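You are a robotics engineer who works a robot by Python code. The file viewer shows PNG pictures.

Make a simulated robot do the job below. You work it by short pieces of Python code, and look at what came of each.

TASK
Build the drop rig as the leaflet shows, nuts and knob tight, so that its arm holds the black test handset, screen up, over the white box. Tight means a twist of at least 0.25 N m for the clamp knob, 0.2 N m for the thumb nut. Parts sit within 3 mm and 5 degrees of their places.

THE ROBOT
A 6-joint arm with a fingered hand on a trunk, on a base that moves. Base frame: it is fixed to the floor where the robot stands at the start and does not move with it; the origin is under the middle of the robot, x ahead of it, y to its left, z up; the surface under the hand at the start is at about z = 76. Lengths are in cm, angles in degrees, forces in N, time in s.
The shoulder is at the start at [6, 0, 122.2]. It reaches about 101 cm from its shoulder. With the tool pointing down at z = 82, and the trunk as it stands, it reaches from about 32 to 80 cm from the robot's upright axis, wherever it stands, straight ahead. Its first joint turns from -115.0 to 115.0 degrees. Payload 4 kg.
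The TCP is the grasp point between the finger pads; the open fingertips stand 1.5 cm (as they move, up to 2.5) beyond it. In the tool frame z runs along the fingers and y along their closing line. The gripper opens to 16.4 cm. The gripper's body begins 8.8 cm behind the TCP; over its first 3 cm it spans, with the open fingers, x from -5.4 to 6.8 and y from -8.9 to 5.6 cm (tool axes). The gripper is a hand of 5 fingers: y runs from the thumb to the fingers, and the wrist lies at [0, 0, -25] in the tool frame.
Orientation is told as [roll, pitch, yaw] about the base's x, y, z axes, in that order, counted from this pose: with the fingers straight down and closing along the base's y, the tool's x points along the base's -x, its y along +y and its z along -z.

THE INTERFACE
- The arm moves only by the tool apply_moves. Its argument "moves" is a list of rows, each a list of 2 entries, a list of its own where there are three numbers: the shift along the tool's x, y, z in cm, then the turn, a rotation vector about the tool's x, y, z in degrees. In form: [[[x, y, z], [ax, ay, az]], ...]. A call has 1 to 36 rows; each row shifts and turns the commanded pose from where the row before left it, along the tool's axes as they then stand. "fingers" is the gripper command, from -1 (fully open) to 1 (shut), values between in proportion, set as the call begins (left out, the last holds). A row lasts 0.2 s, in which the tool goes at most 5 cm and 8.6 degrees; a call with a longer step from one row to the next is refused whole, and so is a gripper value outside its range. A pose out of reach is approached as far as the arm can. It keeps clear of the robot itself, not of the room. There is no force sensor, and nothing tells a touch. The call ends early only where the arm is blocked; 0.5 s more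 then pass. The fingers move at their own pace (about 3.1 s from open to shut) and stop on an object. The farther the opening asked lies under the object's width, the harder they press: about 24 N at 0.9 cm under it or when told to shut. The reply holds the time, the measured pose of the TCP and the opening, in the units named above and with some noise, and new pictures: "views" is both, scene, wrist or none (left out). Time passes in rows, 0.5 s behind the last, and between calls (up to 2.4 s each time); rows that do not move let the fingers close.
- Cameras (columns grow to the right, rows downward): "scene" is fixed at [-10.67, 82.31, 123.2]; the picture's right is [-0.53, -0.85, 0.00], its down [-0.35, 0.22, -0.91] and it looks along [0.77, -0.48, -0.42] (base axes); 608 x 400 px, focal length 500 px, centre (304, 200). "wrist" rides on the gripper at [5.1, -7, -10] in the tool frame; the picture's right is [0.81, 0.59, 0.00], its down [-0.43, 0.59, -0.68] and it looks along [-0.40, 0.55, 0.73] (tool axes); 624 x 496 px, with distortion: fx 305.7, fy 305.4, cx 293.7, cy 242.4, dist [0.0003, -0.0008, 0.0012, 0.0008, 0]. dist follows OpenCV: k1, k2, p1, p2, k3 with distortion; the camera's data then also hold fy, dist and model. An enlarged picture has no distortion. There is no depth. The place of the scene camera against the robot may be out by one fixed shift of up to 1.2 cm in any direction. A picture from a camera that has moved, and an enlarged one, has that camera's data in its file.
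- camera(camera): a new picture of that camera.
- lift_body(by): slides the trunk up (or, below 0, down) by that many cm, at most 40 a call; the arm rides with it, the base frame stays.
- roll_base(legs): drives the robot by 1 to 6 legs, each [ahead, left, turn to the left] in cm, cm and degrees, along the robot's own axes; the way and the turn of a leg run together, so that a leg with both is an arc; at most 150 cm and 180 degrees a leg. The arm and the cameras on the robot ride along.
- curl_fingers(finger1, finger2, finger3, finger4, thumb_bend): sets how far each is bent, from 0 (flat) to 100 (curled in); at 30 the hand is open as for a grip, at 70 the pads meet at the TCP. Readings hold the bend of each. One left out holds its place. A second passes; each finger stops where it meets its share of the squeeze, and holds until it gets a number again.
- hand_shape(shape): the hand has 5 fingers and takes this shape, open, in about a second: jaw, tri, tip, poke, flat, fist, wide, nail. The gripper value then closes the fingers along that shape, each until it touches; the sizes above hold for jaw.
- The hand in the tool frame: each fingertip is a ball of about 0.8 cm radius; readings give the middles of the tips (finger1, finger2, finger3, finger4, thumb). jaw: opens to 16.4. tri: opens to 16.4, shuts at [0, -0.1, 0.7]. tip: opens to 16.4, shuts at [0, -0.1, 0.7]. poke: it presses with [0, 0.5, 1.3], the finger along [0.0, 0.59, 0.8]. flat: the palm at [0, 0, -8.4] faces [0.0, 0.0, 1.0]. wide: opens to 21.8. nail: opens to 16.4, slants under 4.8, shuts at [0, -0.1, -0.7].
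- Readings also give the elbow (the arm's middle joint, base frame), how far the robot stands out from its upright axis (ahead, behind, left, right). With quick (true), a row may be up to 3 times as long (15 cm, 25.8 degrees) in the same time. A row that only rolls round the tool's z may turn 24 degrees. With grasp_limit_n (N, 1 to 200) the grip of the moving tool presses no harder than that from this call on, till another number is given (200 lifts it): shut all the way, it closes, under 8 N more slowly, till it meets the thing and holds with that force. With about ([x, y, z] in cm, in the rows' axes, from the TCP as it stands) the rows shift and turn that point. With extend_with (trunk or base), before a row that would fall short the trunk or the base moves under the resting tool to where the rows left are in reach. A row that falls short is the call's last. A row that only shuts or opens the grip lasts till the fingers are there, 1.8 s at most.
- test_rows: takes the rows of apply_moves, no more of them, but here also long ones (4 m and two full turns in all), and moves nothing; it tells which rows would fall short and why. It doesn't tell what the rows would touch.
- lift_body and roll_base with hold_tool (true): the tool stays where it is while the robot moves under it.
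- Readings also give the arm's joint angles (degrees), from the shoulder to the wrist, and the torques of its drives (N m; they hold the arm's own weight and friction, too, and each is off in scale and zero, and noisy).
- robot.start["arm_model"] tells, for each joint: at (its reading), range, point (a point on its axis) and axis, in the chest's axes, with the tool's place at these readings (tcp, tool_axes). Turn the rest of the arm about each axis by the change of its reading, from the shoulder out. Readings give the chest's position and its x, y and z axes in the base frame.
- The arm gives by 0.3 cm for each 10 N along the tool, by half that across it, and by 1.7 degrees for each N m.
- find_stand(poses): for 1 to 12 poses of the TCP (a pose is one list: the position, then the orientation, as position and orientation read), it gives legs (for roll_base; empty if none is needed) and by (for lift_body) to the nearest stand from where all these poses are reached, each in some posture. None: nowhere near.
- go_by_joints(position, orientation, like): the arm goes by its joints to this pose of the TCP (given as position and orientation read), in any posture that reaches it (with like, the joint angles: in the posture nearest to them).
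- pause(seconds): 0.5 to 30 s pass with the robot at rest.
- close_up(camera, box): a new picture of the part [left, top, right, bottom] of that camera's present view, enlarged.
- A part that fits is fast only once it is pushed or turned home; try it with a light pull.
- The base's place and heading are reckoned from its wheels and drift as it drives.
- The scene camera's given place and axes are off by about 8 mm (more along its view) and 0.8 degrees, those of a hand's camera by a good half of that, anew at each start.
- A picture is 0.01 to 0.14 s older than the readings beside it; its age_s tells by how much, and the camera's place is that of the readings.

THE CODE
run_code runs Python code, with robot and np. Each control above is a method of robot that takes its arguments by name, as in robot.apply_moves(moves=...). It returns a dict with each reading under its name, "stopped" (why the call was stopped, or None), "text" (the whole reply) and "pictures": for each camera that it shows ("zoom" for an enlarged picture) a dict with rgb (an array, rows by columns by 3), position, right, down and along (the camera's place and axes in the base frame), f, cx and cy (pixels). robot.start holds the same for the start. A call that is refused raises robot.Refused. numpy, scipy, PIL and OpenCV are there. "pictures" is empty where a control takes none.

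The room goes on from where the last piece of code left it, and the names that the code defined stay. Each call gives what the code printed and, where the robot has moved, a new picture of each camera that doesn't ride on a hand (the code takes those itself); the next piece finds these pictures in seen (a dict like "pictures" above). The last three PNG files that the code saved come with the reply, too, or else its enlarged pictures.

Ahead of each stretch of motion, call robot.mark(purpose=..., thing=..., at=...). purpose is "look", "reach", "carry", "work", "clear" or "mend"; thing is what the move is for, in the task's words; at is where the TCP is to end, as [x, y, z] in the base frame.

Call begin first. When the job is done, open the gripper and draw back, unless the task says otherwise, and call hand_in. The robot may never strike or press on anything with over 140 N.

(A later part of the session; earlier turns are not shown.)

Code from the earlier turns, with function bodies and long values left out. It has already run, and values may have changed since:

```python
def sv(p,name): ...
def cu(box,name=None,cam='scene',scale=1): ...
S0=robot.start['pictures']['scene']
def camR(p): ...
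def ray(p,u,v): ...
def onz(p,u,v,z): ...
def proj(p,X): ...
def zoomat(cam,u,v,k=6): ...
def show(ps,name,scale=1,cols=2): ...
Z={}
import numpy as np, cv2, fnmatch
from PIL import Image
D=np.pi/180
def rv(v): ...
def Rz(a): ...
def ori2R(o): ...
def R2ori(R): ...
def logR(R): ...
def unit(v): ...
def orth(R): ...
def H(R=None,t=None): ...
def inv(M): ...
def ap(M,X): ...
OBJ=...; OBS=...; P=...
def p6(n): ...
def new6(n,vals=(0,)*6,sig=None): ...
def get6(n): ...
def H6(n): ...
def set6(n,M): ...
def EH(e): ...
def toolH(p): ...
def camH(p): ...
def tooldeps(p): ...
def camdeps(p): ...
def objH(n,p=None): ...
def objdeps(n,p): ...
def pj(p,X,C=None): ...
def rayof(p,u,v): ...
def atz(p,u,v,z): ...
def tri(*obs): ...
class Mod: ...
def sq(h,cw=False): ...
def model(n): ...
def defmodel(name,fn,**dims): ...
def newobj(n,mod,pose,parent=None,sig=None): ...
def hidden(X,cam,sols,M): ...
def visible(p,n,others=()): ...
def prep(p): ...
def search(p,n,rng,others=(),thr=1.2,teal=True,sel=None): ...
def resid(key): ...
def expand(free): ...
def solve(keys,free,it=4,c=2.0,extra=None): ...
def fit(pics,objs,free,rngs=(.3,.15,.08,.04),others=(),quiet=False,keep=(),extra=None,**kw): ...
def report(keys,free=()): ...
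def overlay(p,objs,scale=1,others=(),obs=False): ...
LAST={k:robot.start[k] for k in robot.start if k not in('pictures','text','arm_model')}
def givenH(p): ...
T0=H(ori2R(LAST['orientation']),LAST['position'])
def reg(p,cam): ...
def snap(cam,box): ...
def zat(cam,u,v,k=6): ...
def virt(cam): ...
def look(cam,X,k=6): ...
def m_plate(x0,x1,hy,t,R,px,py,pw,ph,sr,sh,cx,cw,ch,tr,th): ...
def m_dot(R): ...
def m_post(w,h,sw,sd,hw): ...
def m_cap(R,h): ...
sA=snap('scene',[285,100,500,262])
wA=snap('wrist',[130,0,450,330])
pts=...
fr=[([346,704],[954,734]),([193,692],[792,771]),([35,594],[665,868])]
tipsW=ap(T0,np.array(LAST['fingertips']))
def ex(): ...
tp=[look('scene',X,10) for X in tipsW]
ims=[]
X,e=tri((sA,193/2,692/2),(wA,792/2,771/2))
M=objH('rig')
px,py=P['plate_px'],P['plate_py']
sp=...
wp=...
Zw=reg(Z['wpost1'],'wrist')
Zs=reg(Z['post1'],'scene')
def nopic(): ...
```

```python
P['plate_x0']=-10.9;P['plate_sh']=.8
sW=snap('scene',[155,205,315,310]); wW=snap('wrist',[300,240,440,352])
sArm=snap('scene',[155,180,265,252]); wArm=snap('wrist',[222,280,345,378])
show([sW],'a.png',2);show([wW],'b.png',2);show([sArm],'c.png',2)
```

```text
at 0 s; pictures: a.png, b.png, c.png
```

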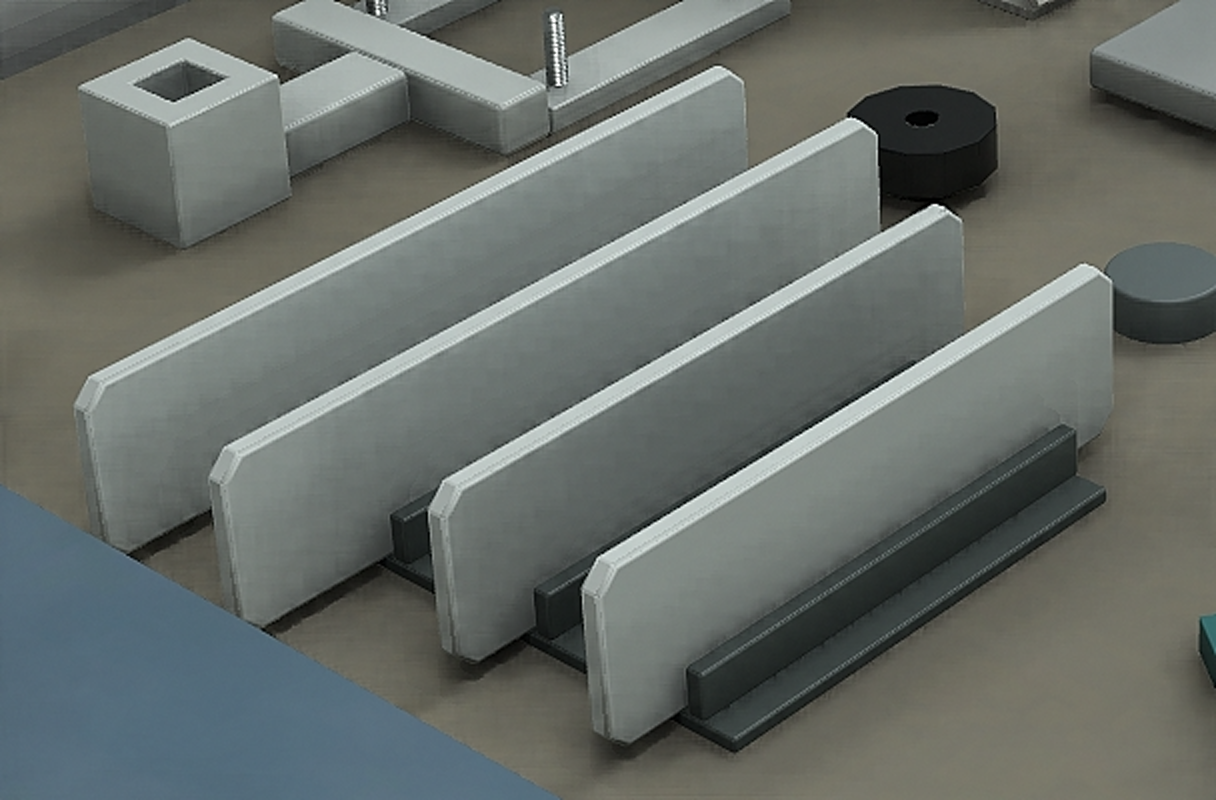

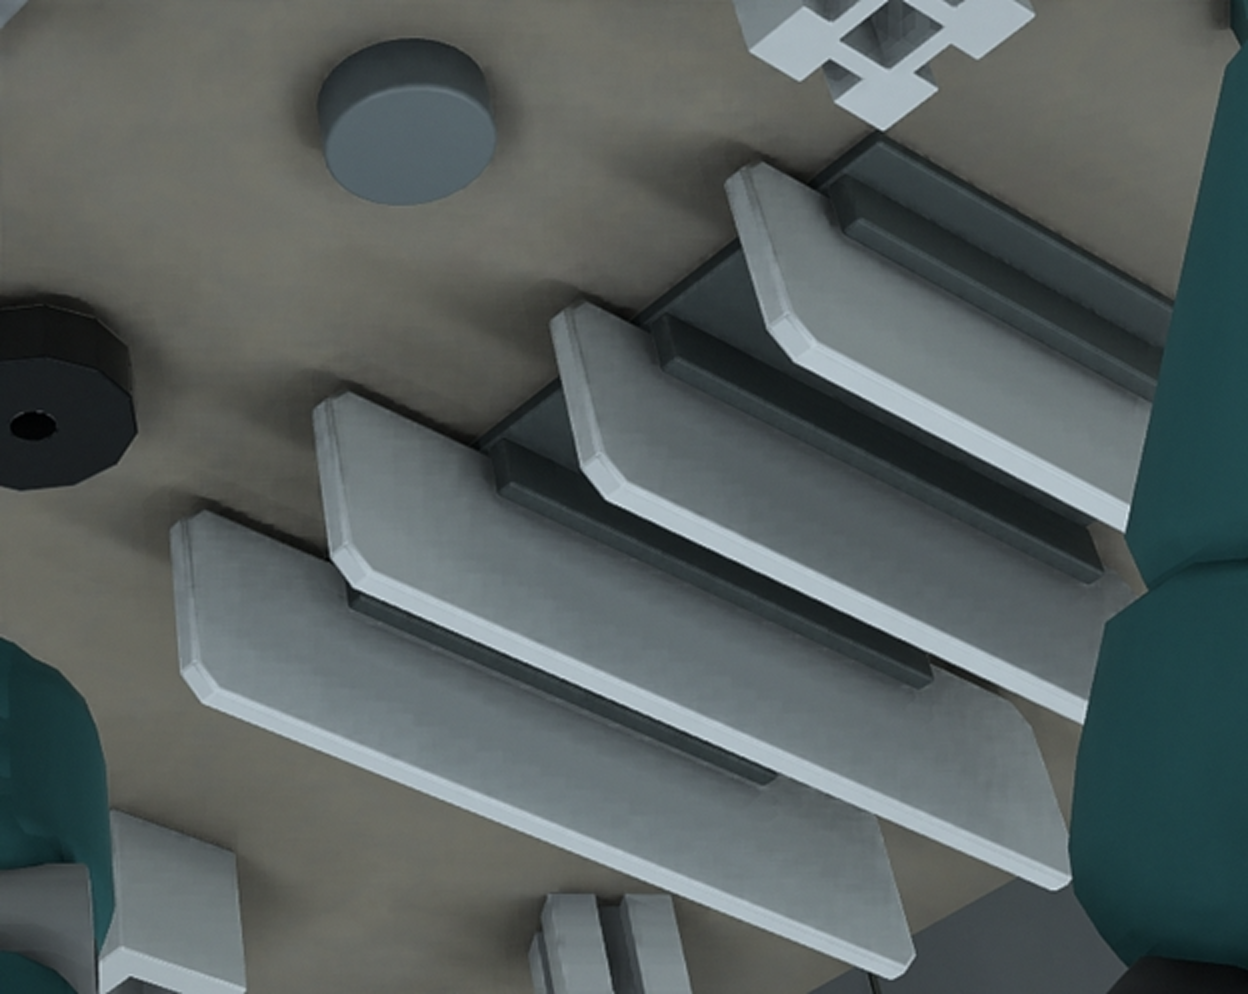

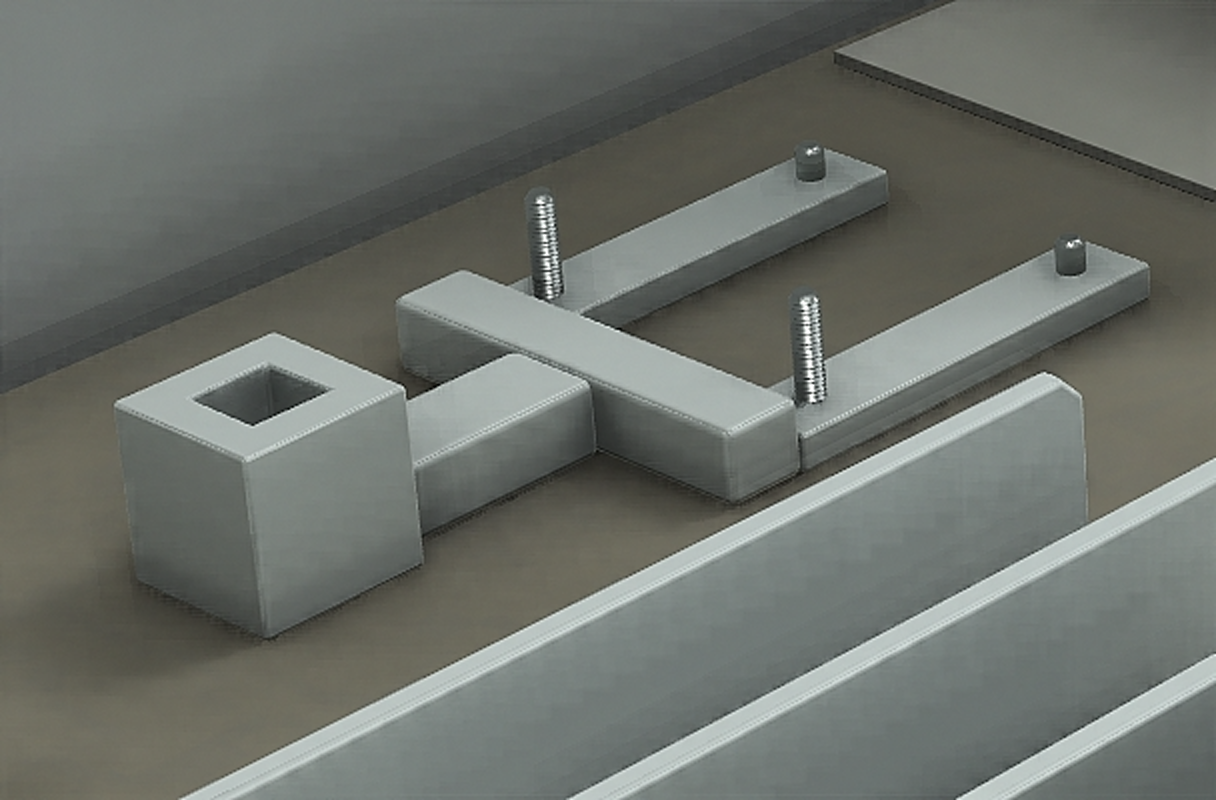

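```python
def RF(X):
    M=objH('rig'); q=ap(inv(M),X); q[...,2]=np.asarray(X)[...,2]; return q
def FR(q):
    q=np.array(q,float); X=ap(objH('rig'),q*[1,1,0]); X[...,2]=q[...,2]; return X
h=lambda p,u,v:(p,u/2,v/2)
for n,a,b in [('w1e',(1089,266),(803,357)),('w2e',(938,206),(613,494)),('w3e',(855,119),(360,581)),('w4e',(719,67),(209,700)),('w3f',(228,447),(1056,886)),('w4f',(96,378),(898,975))]:
    X,e=tri(h(sW,*a),h(wW,*b)); print(n,RF(X),e)
zt=75.87
for n,a in [('w1f',(607,560)),('w2f',(452,479))]: print(n,RF(atz(*h(sW,*a),80.5)))
print('rack',RF(atz(*h(sW,737,750),zt)),RF(atz(*h(sW,1106,500),zt)),RF(atz(*h(sW,690,672),zt+1.5)))
for n,a,z in [('hubb0',(268,637),0),('hubb1',(422,565),0),('hubb2',(137,582),0),('hubt0',(246,461),4),('hubt1',(405,388),4),('hubt2',(114,405),4),('hubt3',(274,333),4),('neckb',(597,452),0),('cb0',(731,503),0),('cb1',(800,472),0),('cbt',(728,433),1.6),('cbt2',(397,301),1.6),('tip1',(1149,297),0),('tip1t',(1149,265),.8),('tip1t2',(1092,243),.8),('tip2',(888,203),0),('stud1',(811,400),.8),('stud2',(548,295),.8),('stud1t',(805,297),3.4),('pin1',(1071,269),.8),('pin2',(810,176),.8),('leaffoot',(834,63),0),('back1',(0,395),0),('back2',(830,53),0)]:
    print(n,RF(atz(*h(sArm,*a),zt+z)))
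sF=reg(dict(S0),'scene')
for n,(u,v) in dict(e1=(541,172),e2=(305,400),far1=(470,141),leaf1=(293,207),leaf2=(392,158)).items(): print(n,RF(atz(sF,u,v,zt)))
show([wArm],'a.png',1.5)
wB=snap('wrist',[400,200,624,496]); show([wB],'b.png',2)
```

```text
w1e [ 5.738 26.253 80.601] [0.033, 0.033]
w2e [10.215 26.252 80.58 ] [0.015, 0.015]
w3e [14.643 24.244 80.583] [0.007, 0.007]
w4e [19.137 24.304 80.6  ] [0.008, 0.008]
w3f [14.717 43.124 80.591] [0.015, 0.015]
w4f [19.052 43.137 80.621] [0.036, 0.036]
w1f [ 5.753 41.051 80.5  ]
w2f [10.313 40.98  80.5  ]
rack [ 4.018 39.495 75.87 ] [ 4.017 27.755 75.87 ] [ 5.089 39.647 77.37 ]
hubb0 [29.289 33.297 75.87 ]
hubb1 [29.257 29.94  75.87 ]
hubb2 [32.666 33.48  75.87 ]
hubt0 [28.331 33.989 79.87 ]
hubt1 [28.397 30.549 79.87 ]
hubt2 [31.762 34.082 79.87 ]
hubt3 [31.877 30.587 79.87 ]
neckb [30.157 25.091 75.87 ]
cb0 [26.747 24.923 75.87 ]
cb1 [26.667 23.307 75.87 ]
cbt [26.434 25.131 77.47 ]
cbt2 [35.312 25.302 77.47 ]
tip1 [26.789 13.971 75.87 ]
tip1t [26.602 14.124 76.67 ]
tip1t2 [28.16  14.091 76.67 ]
tip2 [33.908 14.085 75.87 ]
stud1 [27.444 22.23  76.67 ]
stud2 [34.635 22.291 76.67 ]
stud1t [26.635 22.912 79.27 ]
pin1 [27.651 15.198 76.67 ]
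pin2 [34.766 15.345 76.67 ]
leaffoot [39.975  9.803 75.87 ]
back1 [40.654 30.537 75.87 ]
back2 [40.438  9.48  75.87 ]
e1 [-14.542 -44.957  75.87 ]
e2 [-14.069  49.087  75.87 ]
far1 [  9.06  -57.736  75.87 ]
leaf1 [20.981  9.513 75.87 ]
leaf2 [ 19.728 -30.508  75.87 ]
at 0 s; pictures: a.png, b.png
```

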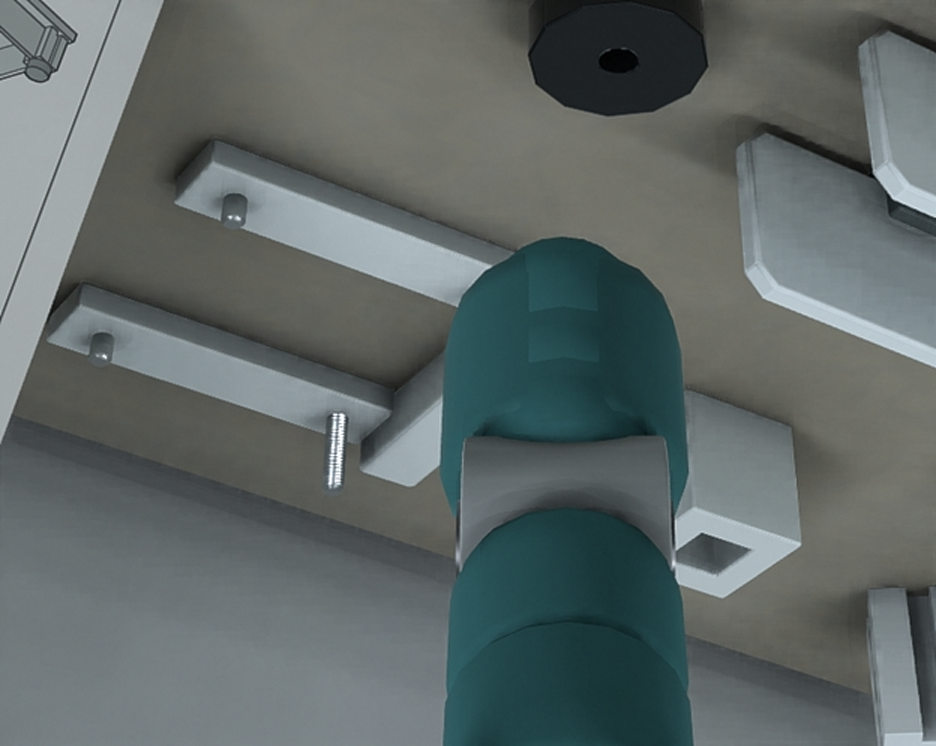

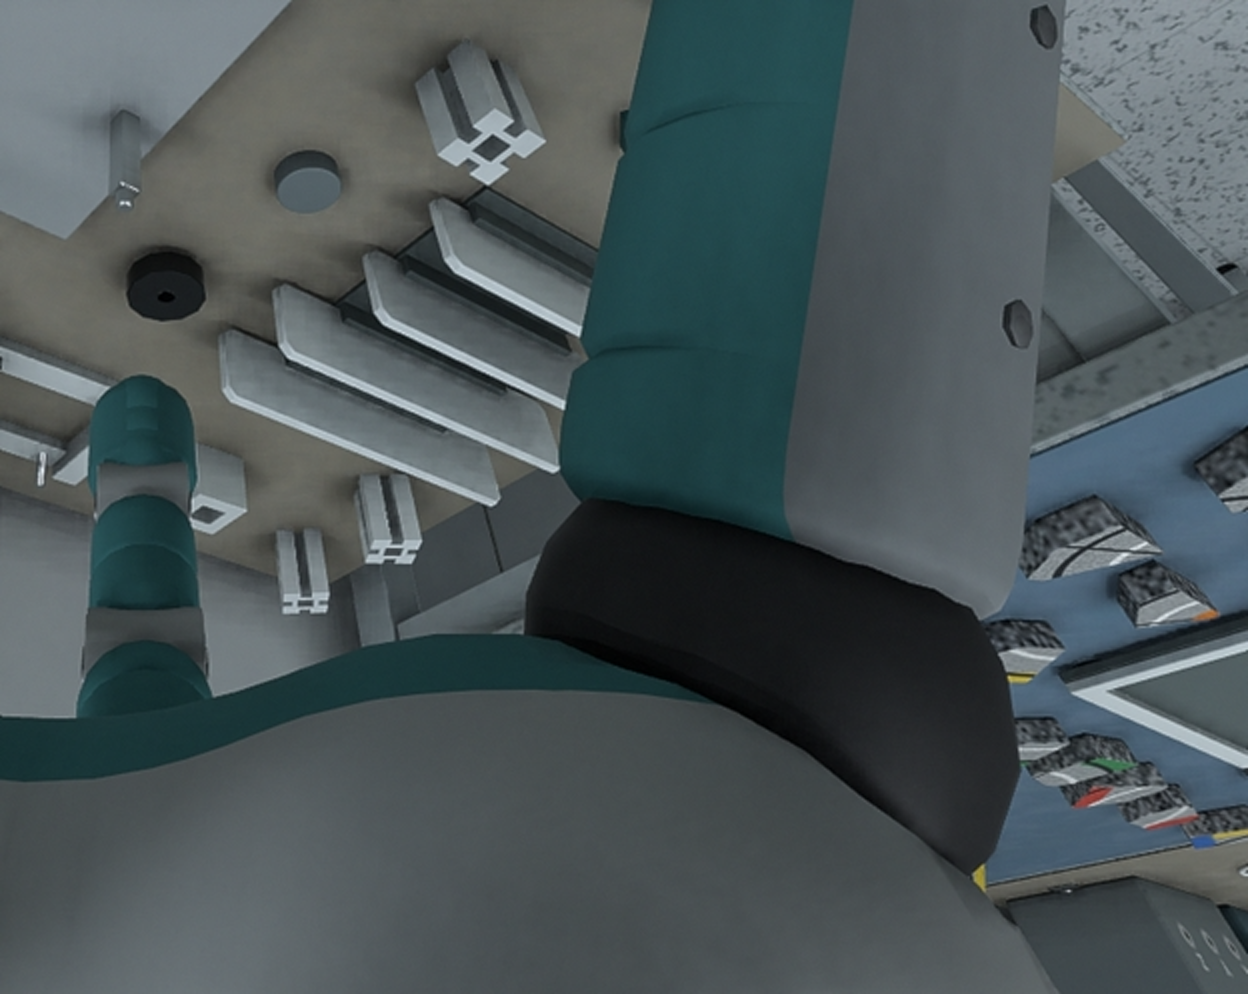

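```python
sRail=zat('scene',329,307,8); sKnob=zat('scene',276,224,14); sNut=zat('scene',374,289,14); sNut2=zat('scene',443,181,14); sPh=zat('scene',503,172,10); sSl=zat('scene',412,157,7.5)
show([sRail,sKnob,sNut,sNut2,sPh,sSl],'a.png',1)
wNut2=zat('wrist',15,12,8); wKnob=zat('wrist',303,284,12); show([wNut2,wKnob],'b.png')
```

```text
at 0 s; pictures: a.png, b.png
```

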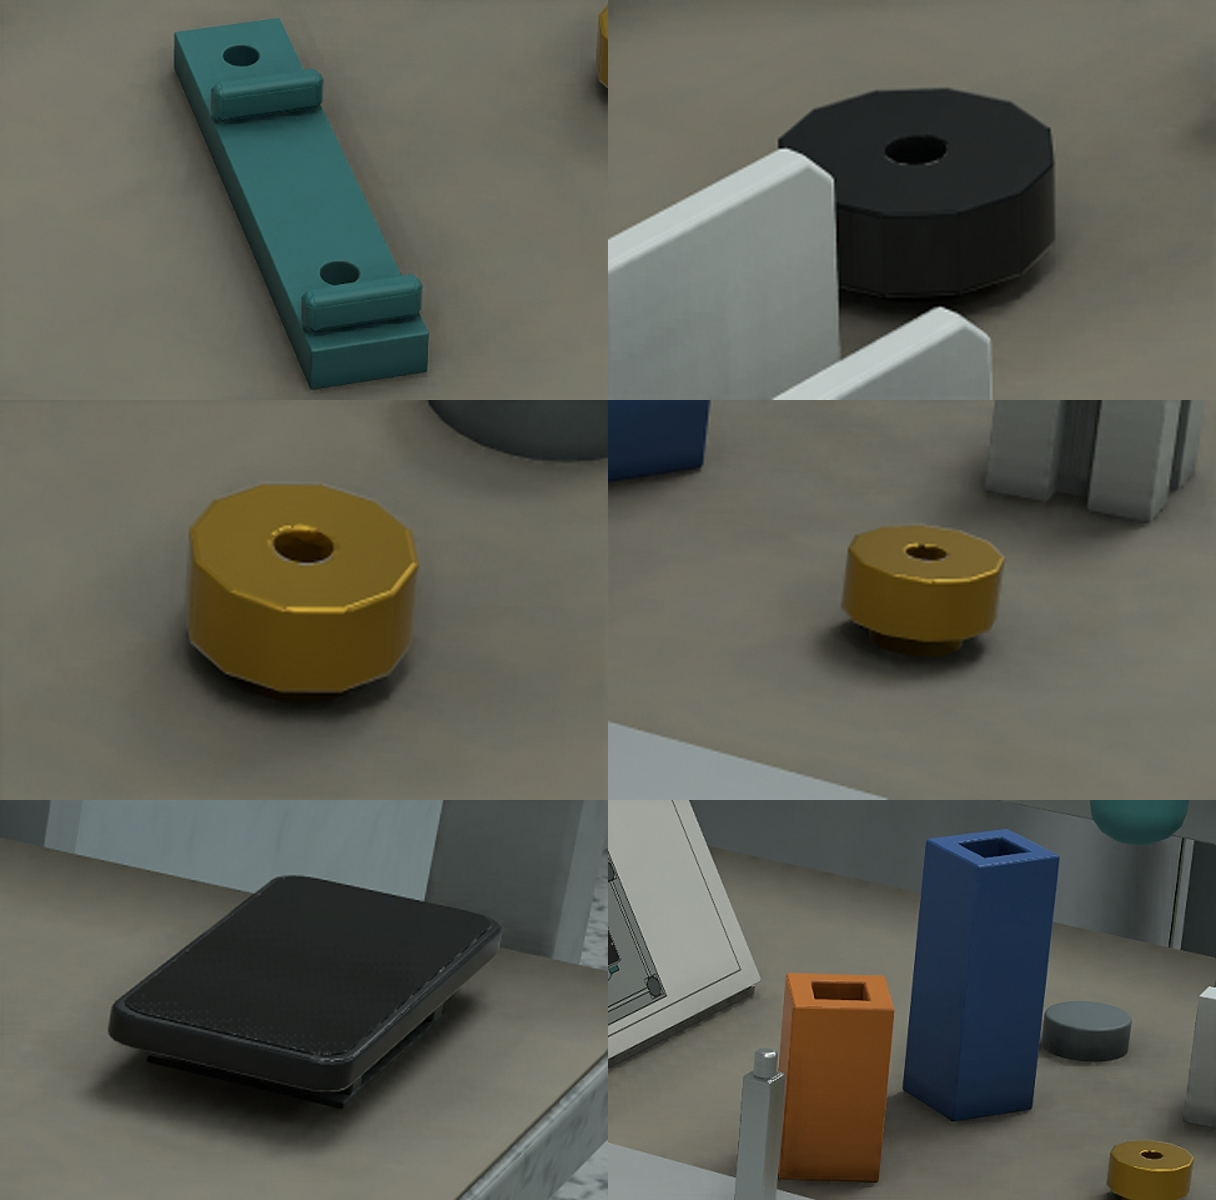

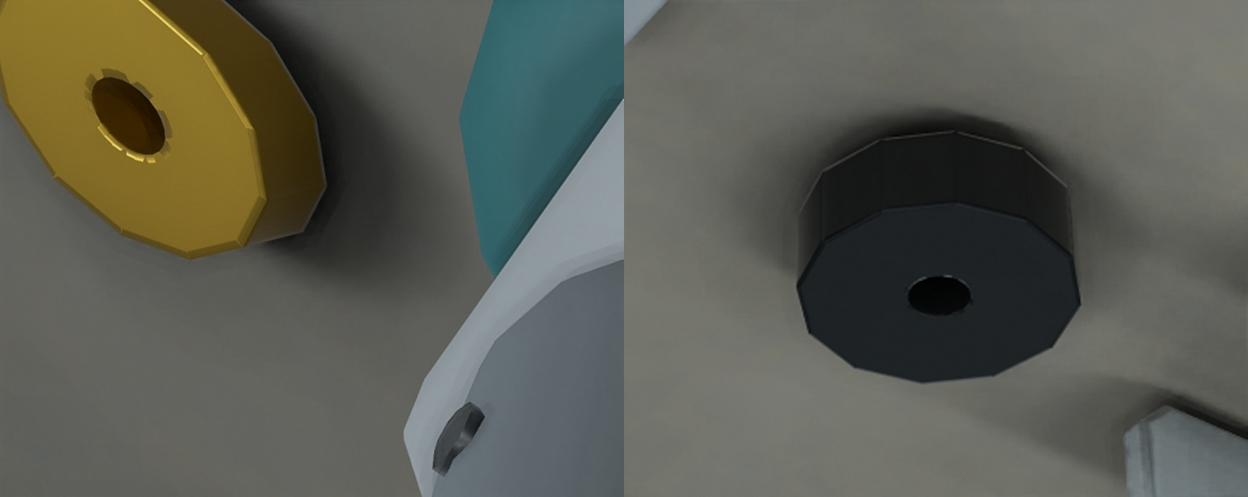

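```python
def zfor(p,top,bot,z0=zt):
    B=atz(p,*bot,z0);o,d=rayof(p,*top);t=((B[:2]-o[:2])@d[:2])/(d[:2]@d[:2]);return (o+t*d)[2]-z0
hr=zfor(sRail,(310,347),(311,388));print('rail h',hr)
for n,a in dict(c1=(310,347),c2=(428,333),c3=(279,19),c4=(174,32),h1=(241,55),h2=(339,273),h2l=(319,273),h2r=(359,273),r1=(214,123),r2=(305,333)).items(): print(n,RF(atz(sRail,*a,zt+hr)))
print('rib',zfor(sRail,(305,295),(305,333),zt+hr))
X,e=tri((sKnob,915-608,149),(wKnob,939-624,295));print('knob',RF(X),e,np.linalg.norm(atz(wKnob,797-624,287,X[2])-X),np.linalg.norm(atz(wKnob,971-624,295,X[2])-X),zfor(wKnob,(958-624,203),(956-624,131),X[2]-1.5)); Xk=X
X,e=tri((sNut2,925-608,152),(wNut2,128,116));print('nut2',RF(X),e,np.linalg.norm(atz(wNut2,191,260,X[2])-X)); Xn2=X
Xn1=atz(sNut,303,145,X[2]);print(RF(Xn1))
hb=zfor(sSl,(975-608,65),(955-608,321));ho=zfor(sSl,(893-608,209),(880-608,381));print(hb,ho)
bl=np.array([atz(sSl,u-608,v-800,zt+hb) for u,v in [(926,839),(975,865),(1060,856),(1008,829)]]);print(RF(bl))
og=np.array([atz(sSl,u-608,v-800,zt+ho) for u,v in [(786,974),(794,1007),(893,1009),(882,977)]]);print(RF(og))
for z in (1.5,2,2.5): print(z,RF(np.array([atz(sPh,u,v-800,zt+z) for u,v in [(104,1013),(346,1070),(507,922),(279,872)]])))
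print(RF(np.array([atz(sPh,u,v-800,zt) for u,v in [(147,1063),(343,1108),(442,1019)]])))
nopic()
```

```text
rail h 0.9031329284100167
c1 [-8.93  37.116 76.773]
c2 [-10.331  35.501  76.773]
c3 [-2.514 29.383 76.773]
c4 [-1.163 31.043 76.773]
h1 [-2.666 30.836 76.773]
h2 [-8.121 35.123 76.773]
h2l [-7.84  35.349 76.773]
h2r [-8.403 34.897 76.773]
r1 [-3.608 32.938 76.773]
r2 [-8.636 36.863 76.773]
rib 0.8318847410024546
knob [17.291 18.978 77.632] [0.011, 0.011] 1.9664065463866505 0.44482812269907357 1.2912254004578614
nut2 [  1.272 -22.393  77.516] [0.023, 0.023] 1.26040393921998
[-9.104 25.716 77.516]
8.888360375906586 5.849142929566398
[[ 11.924 -26.321  84.758]
 [  9.385 -24.818  84.758]
 [  7.663 -27.407  84.758]
 [ 10.312 -29.013  84.758]]
[[ 13.01  -19.44   81.719]
 [ 11.279 -16.88   81.719]
 [  8.763 -18.665  81.719]
 [ 10.462 -21.118  81.719]]
1.5 [[ -4.748 -31.184  77.37 ]
 [-10.521 -31.216  77.37 ]
 [-10.373 -43.595  77.37 ]
 [ -4.616 -43.634  77.37 ]]
2 [[ -5.156 -29.914  77.87 ]
 [-10.865 -29.946  77.87 ]
 [-10.719 -42.188  77.87 ]
 [ -5.025 -42.226  77.87 ]]
2.5 [[ -5.564 -28.645  78.37 ]
 [-11.209 -28.676  78.37 ]
 [-11.064 -40.78   78.37 ]
 [ -5.435 -40.818  78.37 ]]
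[[ -5.563 -32.445  75.87 ]
 [-10.238 -32.597  75.87 ]
 [-10.225 -39.858  75.87 ]]
at 0 s; pictures: z.png
```

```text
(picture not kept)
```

```python
src3=r'''
def m_wall(L,h,t,c):
    # length along x, thickness along y, z from 0..h
    a=L/2; poly=[(-a+c,0),(a-c,0),(a,c),(a,h-c),(a-c,h),(-a+c,h),(-a,h-c),(-a,c)]
    m=Mod(); M=H(np.array([[1,0,0],[0,0,-1],[0,1,0.]]))
    m.prism([poly],-t/2,t/2,n=[40,2,12,2,40,2,12,2],nv=1,r=.05,M=M,wb=1,wt=1,wv=.5); return m
def m_sleeve(w,h,hw):
    m=Mod(); m.prism([sq(w/2),sq(hw/2,True)],0,h,n=8,nv=int(h*3)); return m
def gon(R,n=12): 
    a=(np.arange(n)+.5)*2*np.pi/n; return np.stack([R*np.cos(a),R*np.sin(a)],1)
def m_nut(R,h,hb,rb,rh):
    m=Mod(); m.prism([gon(R)],hb,h,n=3,nv=4,r=.03,wb=.7,wv=.5,crease=True)
    m.e=[e for e in m.e]
    for e in m.e:
        if abs(e[0,5])>.9: e[:,13]=3
    m.ring(0,0,rh,h,1,16,hole=True,w=.5); m.cyl(0,0,rb,0,hb,n=12,nv=2,wt=0,wb=.2,wv=.3); return m
def m_rail(L,w,h,x1,x2,rh,r1,r2,rt,rz):
    # origin: stud hole (x=0); pin hole at x2; bar from x1 to x1+L
    m=Mod(); m.box(x1,x1+L,-w/2,w/2,0,h,n=[24,6],nv=3,r=.02,wb=.7)
    for x in (0,x2): m.ring(x,0,rh,h,1,20,hole=True)
    for x in (r1,r2): m.box(x-rt/2,x+rt/2,-w/2,w/2,h-.1,h+rz,n=[1,5],nv=2,r=.12,wb=0,crease=False,wt=.5,wv=.5)
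    return m
def m_arm(w,h,hw,nw,nh,x1,x2,hy,pw,ph,x3,sx,sy,sh,px,pz):
    m=Mod(); m.prism([sq(w/2),sq(hw/2,True)],0,h,n=8,nv=8)
    m.box(w/2-.1,x1,-nw/2,nw/2,0,nh,n=[10,1],nv=1,r=.1,wv=0,crease=False)
    m.box(x1,x2,-hy,hy,0,nh,n=[3,16],nv=3,r=.1,crease=False)
    for s in (-1,1):
        m.box(x2,x3,s*sy-pw/2,s*sy+pw/2,0,ph,n=[20,4],nv=2,r=.07,crease=False)
        m.cyl(sx,s*sy,.28,ph-.1,ph+sh,n=12,nv=8,r=.12,wb=0,crease=False)
        m.cyl(px,s*sy,.3,ph-.1,ph+pz,n=12,nv=4,r=.12,wb=0,crease=False)
    return m
def m_phone(L,w,h):
    R=.8;poly=[]
    for k,(sx,sy) in enumerate([(1,-1),(1,1),(-1,1),(-1,-1)]):
        for a in np.linspace(-90,0,4)+90*k: poly.append((sx*(L/2-R)+R*np.cos(a*D),sy*(w/2-R)+R*np.sin(a*D)))
    m=Mod(); m.prism([poly],0,h,n=[1,1,1,12,1,1,1,24],nv=1,r=.1,wb=1,crease=False); return m
'''
open('vis3.py','w').write(src3); exec(src3)
defmodel('wl',m_wall,L=19.8,h=4.3,t=.6,c=.45);defmodel('ws',m_wall,L=15.8,h=4.3,t=.6,c=.45)
defmodel('blue',m_sleeve,w=3.0,h=8.9,hw=1.7);defmodel('orange',m_sleeve,w=3.0,h=5.85,hw=1.7)
defmodel('knob',m_nut,R=1.98,h=1.77,hb=.45,rb=.9,rh=.44);defmodel('nut',m_nut,R=1.27,h=1.65,hb=.45,rb=.7,rh=.33)
defmodel('rail',m_rail,L=9.9,w=2.15,h=.9,x1=-1.05,x2=6.95,rh=.35,r1=1.8,r2=8.2,rt=.4,rz=.7)
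defmodel('arm',m_arm,w=3.4,h=3.4,hw=1.7,nw=1.6,nh=1.4,x1=6.7,x2=8.3,hy=4.4,pw=1.6,ph=.7,x3=17.7,sx=9.4,sy=3.6,sh=1.9,px=16.4,pz=.6)
defmodel('phone',m_phone,L=12.2,w=5.8,h=.9)
OBJ['table']=dict(model=None,parent=None); new6('table',[0,0,75.87,0,0,0])
ya=P['rig.c']
def put(n,mod,x,y,c=0,z=0):
    X=FR([x,y,0]); newobj(n,mod,[X[0],X[1],z,0,0,c+ya],'table')
for n in ('post1','cap1'): OBJ[n]['parent']='table';P[n+'.z']=0
put('wall1','ws',5.74,33.65,90,.42);put('wall2','ws',10.25,33.62,90,.42);put('wall3','wl',14.68,33.68,90,.42);put('wall4','wl',19.1,33.72,90,.42)
put('blue','blue',9.82,-26.89,-31.5);put('orange','orange',10.88,-19.03,34.5);put('knob','knob',17.29,18.98);put('nut1','nut',-9.1,25.72);put('nut2','nut',1.27,-22.39)
put('rail1','rail',-2.666,30.836,141.9);put('arm','arm',31.0,31.7,-90);put('phone','phone',-7.94,-36.07,90.6,1.1)
sP34=snap('scene',[90,212,170,270]); wP34=snap('wrist',[325,335,392,388]); sR=snap('scene',[415,140,500,208]); sC2=zat('scene',383,280,8); sRail2=zat('scene',290,342,8)
show([overlay(sW,'wall1 wall2 wall3 wall4 arm knob'),overlay(sArm,'arm'),overlay(sSl,'blue orange'),overlay(sRail,'rail1'),overlay(sPh,'phone'),sRail2],'a.png')
show([sP34,wP34,sR,sC2],'b.png')
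```

```text
at 0 s; pictures: a.png, b.png
```

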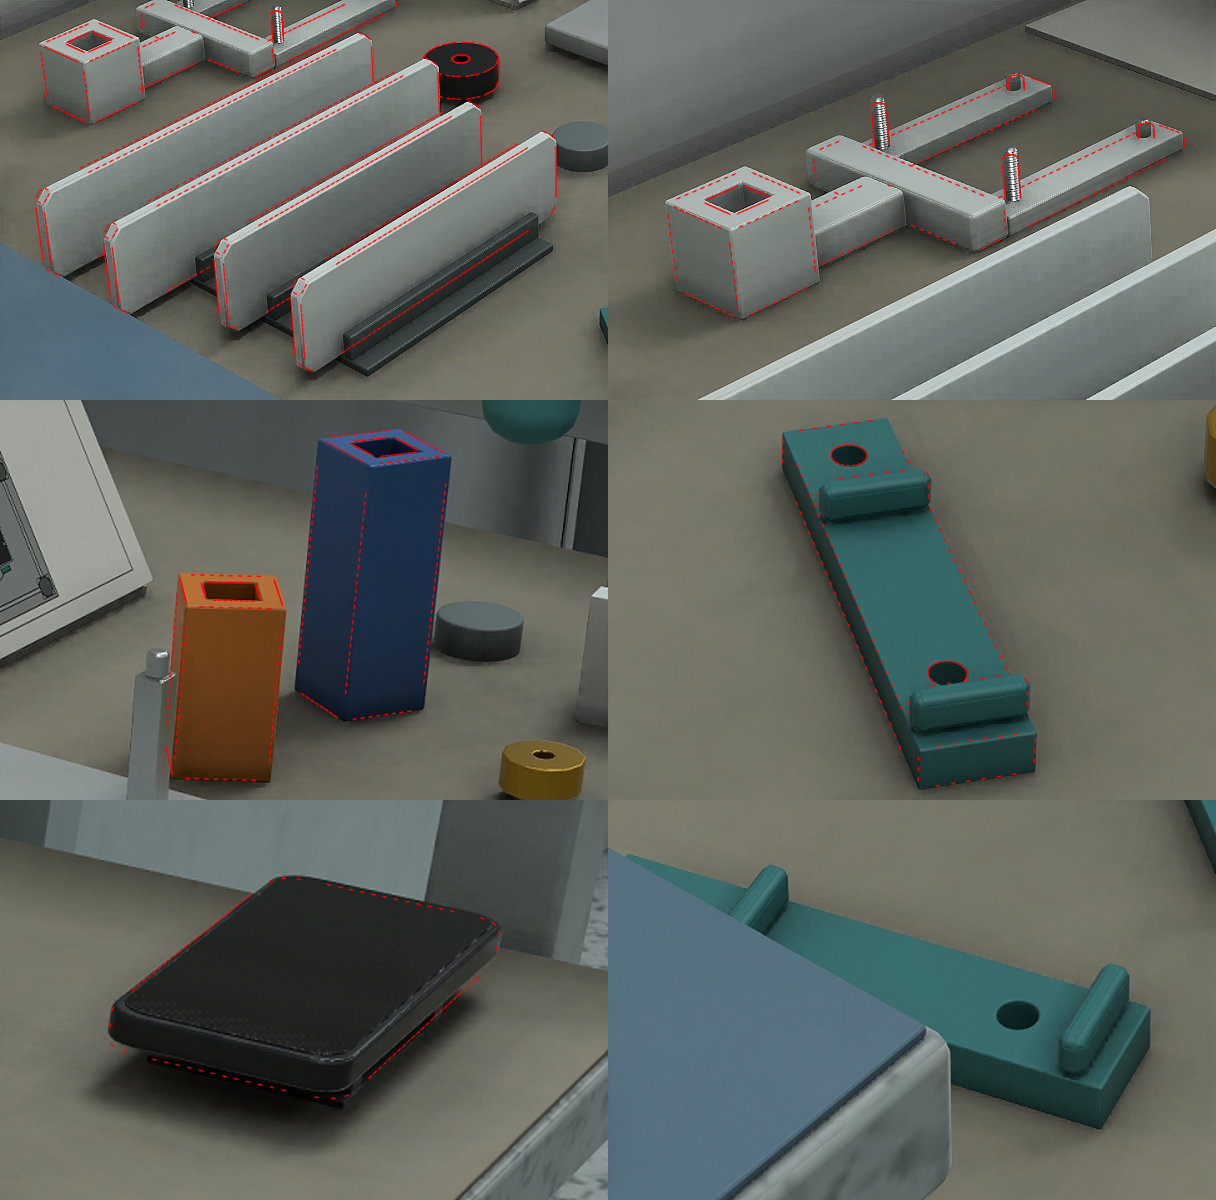

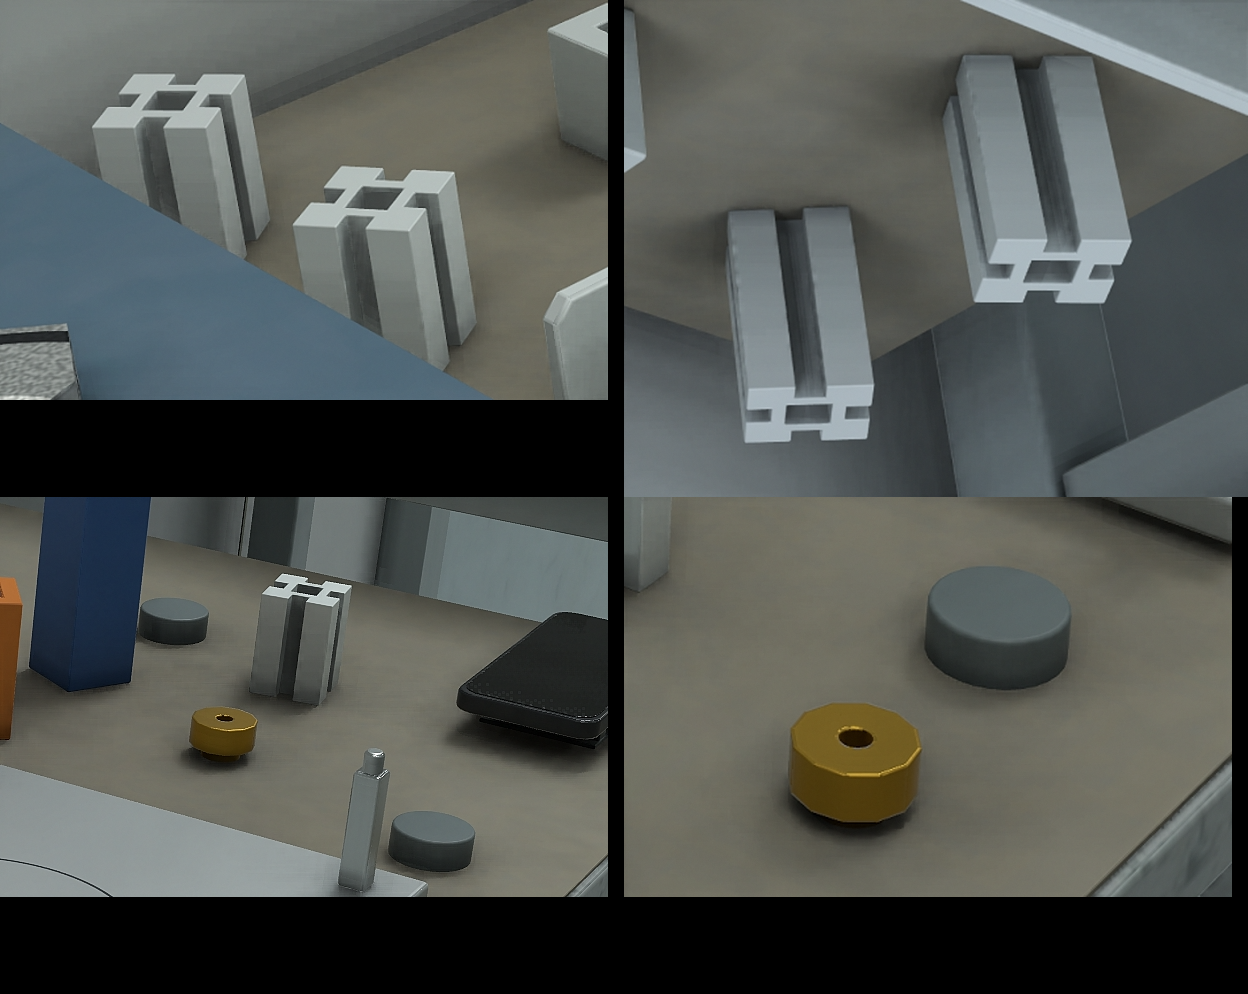

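```python
def from2(n,mod,p,a,b,z):
    A=atz(p,*a,z);B=atz(p,*b,z);c=(A+B)/2;d=B-A
    newobj(n,mod,[c[0],c[1],0,0,0,(np.degrees(np.arctan2(d[1],d[0]))-45)%90],'table')
zt=P['table.z']
from2('post3','post',sP34,(294,226),(454,172),zt+4.4);from2('post4','post',sP34,(93,127),(243,75),zt+4.4);from2('post2','post',sR,(263,596-497),(352,585-497),zt+4.4)
for n,p_,a in [('cap2',sC2,(998-624,603-497)),('cap3',sR,(433,826-497)),('cap4',sR,(175,610-497))]:
    X=atz(p_,*a,zt+1.2);newobj(n,'cap',[X[0],X[1],0,0,0,0],'table')
A=atz(sRail2,1018-608,215,zt+.9);B=atz(sRail2,1149-608,209,zt+.9);C_=atz(sRail2,631-608,55,zt+.9);d=unit(B-C_)
newobj('rail2','rail',[*(A-6.95*d)[:2],0,0,0,np.degrees(np.arctan2(d[1],d[0]))],'table')
def polymask(p,*polys):
    m=p.get('mask',np.zeros(p['rgb'].shape[:2],bool)).astype(np.uint8)
    for q in polys: cv2.fillPoly(m,[np.array(q,np.int32)],1)
    p['mask']=m>0
polymask(sP34,[(0,118),(500,400),(0,400)]);polymask(sRail2,[(0,45),(346,232),(346,400),(0,400)]);polymask(sW,[(0,238),(285,400),(0,400)])
fit([sP34,wP34],'post3 post4','post3:xyc post4:xyc')
fit([sR],'post2 cap3 cap4 nut2','post2:xyc cap3:xy cap4:xy nut2:xyc',others='blue')
fit([sC2],'cap2','cap2:xy')
fit([sNut,wNut2,sNut2],'nut1 nut2','nut1:xyc nut2:xyc nut_*',rngs=(.2,.1,.1,.06,.04))
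fit([sKnob,wKnob],'knob','knob:xyc knob_R knob_h knob_hb knob_rh',others='wall3 wall2',rngs=(.2,.1,.1,.06,.04),thr=.6)
fit([sRail,sRail2],'rail1 rail2','rail1:xyc rail2:xyc rail_*',teal=False,rngs=(.2,.1,.06,.04))
fit([sSl],'blue orange','blue:xyc orange:xyc blue_* orange_*',others='rig',rngs=(.25,.15,.08,.05))
fit([sArm,wArm],'arm','arm:xyc arm_*',rngs=(.25,.15,.08,.05))
fit([sW,wW],'wall1 wall2 wall3 wall4','wall1:xyzca wall2:xyzca wall3:xyzca wall4:xyzca wl_L wl_h ws_L ws_h',rngs=(.2,.12,.08,.05))
show([overlay(sW,'wall1 wall2 wall3 wall4'),overlay(wW,'wall1 wall2 wall3 wall4'),overlay(sArm,'arm'),overlay(wArm,'arm'),overlay(wKnob,'knob'),overlay(sNut,'nut1')],'a.png')
nopic()
```

```text
s37/post3 122/147 0.13mm; s37/post4 118/147 0.11mm; w38/post3 118/147 0.20mm; w38/post4 125/146 0.13mm; 
post3.x=67.434(0.004) post3.y=67.468(0.004) post3.c=53.108(0.150) post4.x=75.408(0.004) post4.y=70.635(0.004) post4.c=57.830(0.141)
s39/post2 143/147 0.07mm; s39/cap3 81/81 0.05mm; s39/cap4 82/82 0.07mm; s39/nut2 84/84 0.31mm; 
post2.x=69.005(0.013) post2.y=-10.799(0.017) post2.c=26.863(0.305) cap3.x=54.342(0.012) cap3.y=-2.279(0.015) cap4.x=76.377(0.017) cap4.y=-11.019(0.018) nut2.x=65.261(0.018) nut2.y=-2.617(0.019) nut2.c=24.509(4.777)
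s40/cap2 82/82 0.04mm; 
cap2.x=42.071(0.007) cap2.y=33.129(0.007)
s31/nut1 80/82 0.06mm; w35/nut2 55/55 0.06mm; s32/nut2 81/84 0.10mm; 
nut1.x=39.315(0.009) nut1.y=39.181(0.008) nut1.c=27.260(1.652) nut2.x=65.271(0.006) nut2.y=-2.636(0.005) nut2.c=33.959(0.942) nut_R=1.278(0.003) nut_h=1.634(0.006) nut_hb=0.537(0.009) nut_rb=0.583(0.073) nut_rh=0.327(0.006)
s30/knob 59/60 0.05mm; w36/knob 75/78 0.06mm; 
knob.x=66.449(0.006) knob.y=41.724(0.005) knob.c=32.910(0.851) knob_R=1.989(0.004) knob_h=1.752(0.005) knob_hb=0.455(0.010) knob_rh=0.422(0.010)
s29/rail1 147/148 0.02mm; s41/rail1 7/7 0.02mm; s41/rail2 86/148 0.04mm; 
rail1.x=43.683(0.018) rail1.y=46.153(0.011) rail1.c=161.592(0.057) rail2.x=40.076(0.021) rail2.y=59.082(0.016) rail2.c=-145.207(0.135) rail_L=10.001(0.020) rail_w=2.160(0.007) rail_h=0.869(0.012) rail_x1=-1.094(0.021) rail_x2=6.937(0.016) rail_rh=0.350(0.004) rail_r1=1.928(0.029) rail_r2=8.322(0.024) rail_rt=0.433(0.033) rail_rz=0.754(0.028)
s34/blue 156/158 0.09mm; s34/orange 116/116 0.08mm; 
blue.x=74.831(0.049) blue.y=-4.003(0.050) blue.c=-10.439(0.363) orange.x=73.125(0.062) orange.y=3.796(0.058) orange.c=52.912(0.225) blue_w=3.095(0.008) blue_h=8.879(0.022) blue_hw=1.703(0.032) orange_w=3.151(0.010) orange_h=5.887(0.031) orange_hw=1.696(0.018)
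s25/arm 312/312 0.15mm; w26/arm 224/314 0.21mm; 
arm.x=75.091(0.009) arm.y=58.302(0.006) arm.c=-69.488(0.045) arm_w=3.523(0.012) arm_h=3.499(0.006) arm_hw=1.680(0.019) arm_nw=1.975(0.063) arm_nh=1.541(0.014) arm_x1=6.709(0.038) arm_x2=8.293(0.020) arm_hy=4.520(0.024) arm_pw=1.925(0.030) arm_ph=0.766(0.013) arm_x3=17.666(0.019) arm_sx=9.529(0.012) arm_sy=3.566(0.006) arm_sh=1.813(0.022) arm_px=16.468(0.011) arm_pz=0.380(0.019)
s23/wall1 156/170 0.17mm; s23/wall2 129/133 0.24mm; s23/wall3 129/134 0.28mm; s23/wall4 123/126 0.26mm; w24/wall1 107/142 0.22mm; w24/wall2 152/173 0.22mm; w24/wall3 133/170 0.26mm; w24/wall4 131/132 0.26mm; 
wall1.x=50.738(0.020) wall1.y=51.553(0.017) wall1.z=0.447(0.021) wall1.c=108.648(0.138) wall1.a=-1.285(0.157) wall2.x=55.000(0.019) wall2.y=53.045(0.018) wall2.z=0.427(0.021) wall2.c=108.232(0.143) wall2.a=-1.422(0.167) wall3.x=58.983(0.008) wall3.y=54.668(0.010) wall3.z=0.452(0.017) wall3.c=109.589(0.052) wall3.a=-0.207(0.081) wall4.x=63.171(0.008) wall4.y=56.178(0.010) wall4.z=0.464(0.018) wall4.c=109.602(0.056) wall4.a=-0.114(0.083) wl_L=19.791(0.012) wl_h=4.207(0.016) ws_L=15.601(0.026) ws_h=4.056(0.011)
at 0 s; pictures: a.png, z.png
```

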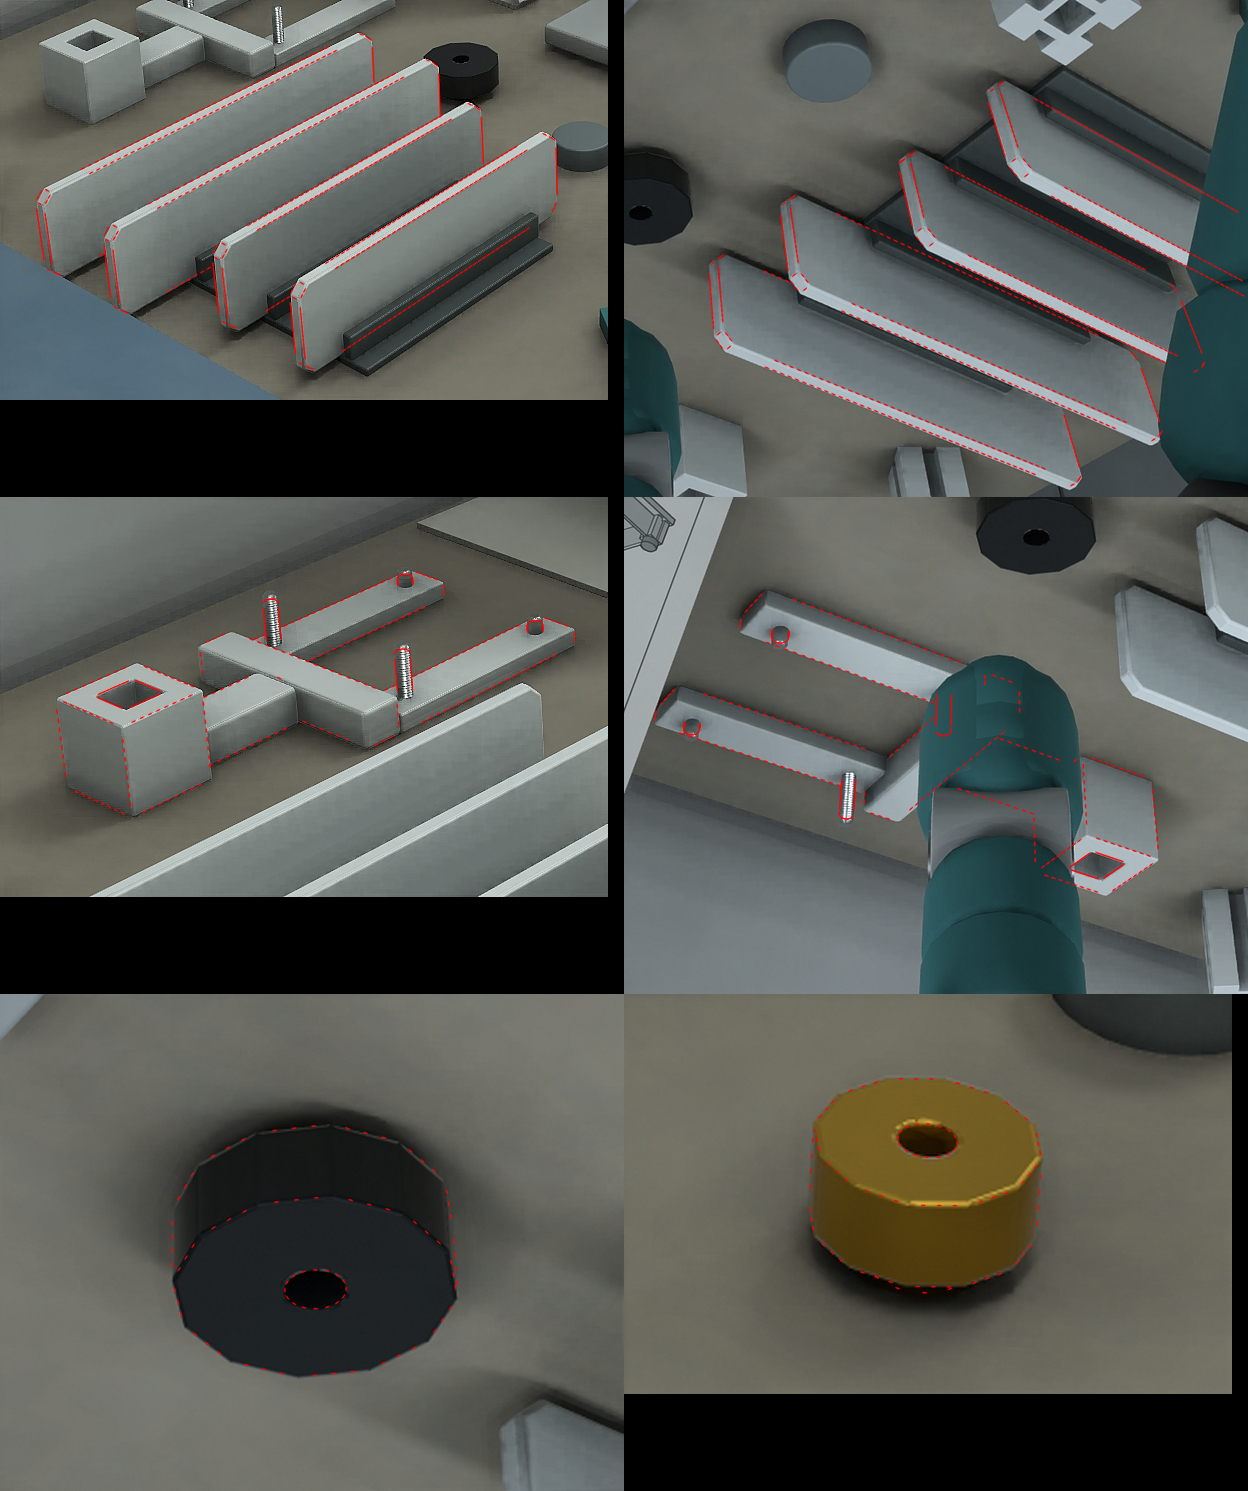

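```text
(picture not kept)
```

```python
sH=snap('scene',[350,0,570,145]); im=cv2.resize(sH['rgb'],None,fx=2,fy=2,interpolation=cv2.INTER_CUBIC)
for z in (0,-5,-10,-15,-20):
    for R in (5,):
        a=np.linspace(0,2*np.pi,60); q=pj(sH,ap(T0,np.stack([R*np.cos(a),R*np.sin(a),z+0*a],1)))*2
        cv2.polylines(im,[q.astype(np.int32)],True,(255,0,0),1)
Image.fromarray(im).save('a.png')
sU=snap('scene',[330,190,608,400]); show([sU],'b.png',1.5)
print('robot RF',RF(np.array([-.41,.24,0])))
for n in OBJ:
    if OBJ[n]['parent']=='table': print(n,RF(objH(n)[:3,3]),round(P[n+'.c']-P['rig.c'],1))
```

```text
robot RF [-59.628   2.42    0.   ]
post1 [ 0.037 22.236 75.87 ] -0.0
cap1 [ 8.149 20.445 75.87 ] -19.7
wall1 [ 5.803 33.532 76.317] 89.0
wall2 [10.319 33.503 76.297] 88.6
wall3 [14.615 33.691 76.322] 89.9
wall4 [19.068 33.703 76.334] 89.9
blue [  9.799 -26.892  75.87 ] -30.1
orange [ 10.816 -18.973  75.87 ] 33.3
knob [17.291 18.99  75.87 ] 13.2
nut1 [-9.116 25.725 75.87 ] 7.6
nut2 [  1.256 -22.388  75.87 ] 14.3
rail1 [-2.657 30.82  75.87 ] 141.9
arm [31.007 31.694 75.87 ] -89.1
phone [ -7.94 -36.07  76.97] 90.6
post3 [26.881 42.901 75.87 ] 33.4
post4 [35.455 43.201 75.87 ] 38.2
post2 [  2.026 -31.331  75.87 ] 7.2
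cap2 [-8.558 19.098 75.87 ] -19.7
cap3 [ -8.916 -18.374  75.87 ] -19.7
cap4 [  8.893 -34.019  75.87 ] -19.7
rail2 [-1.704 44.209 75.87 ] -164.9
at 0 s; pictures: a.png, b.png
```

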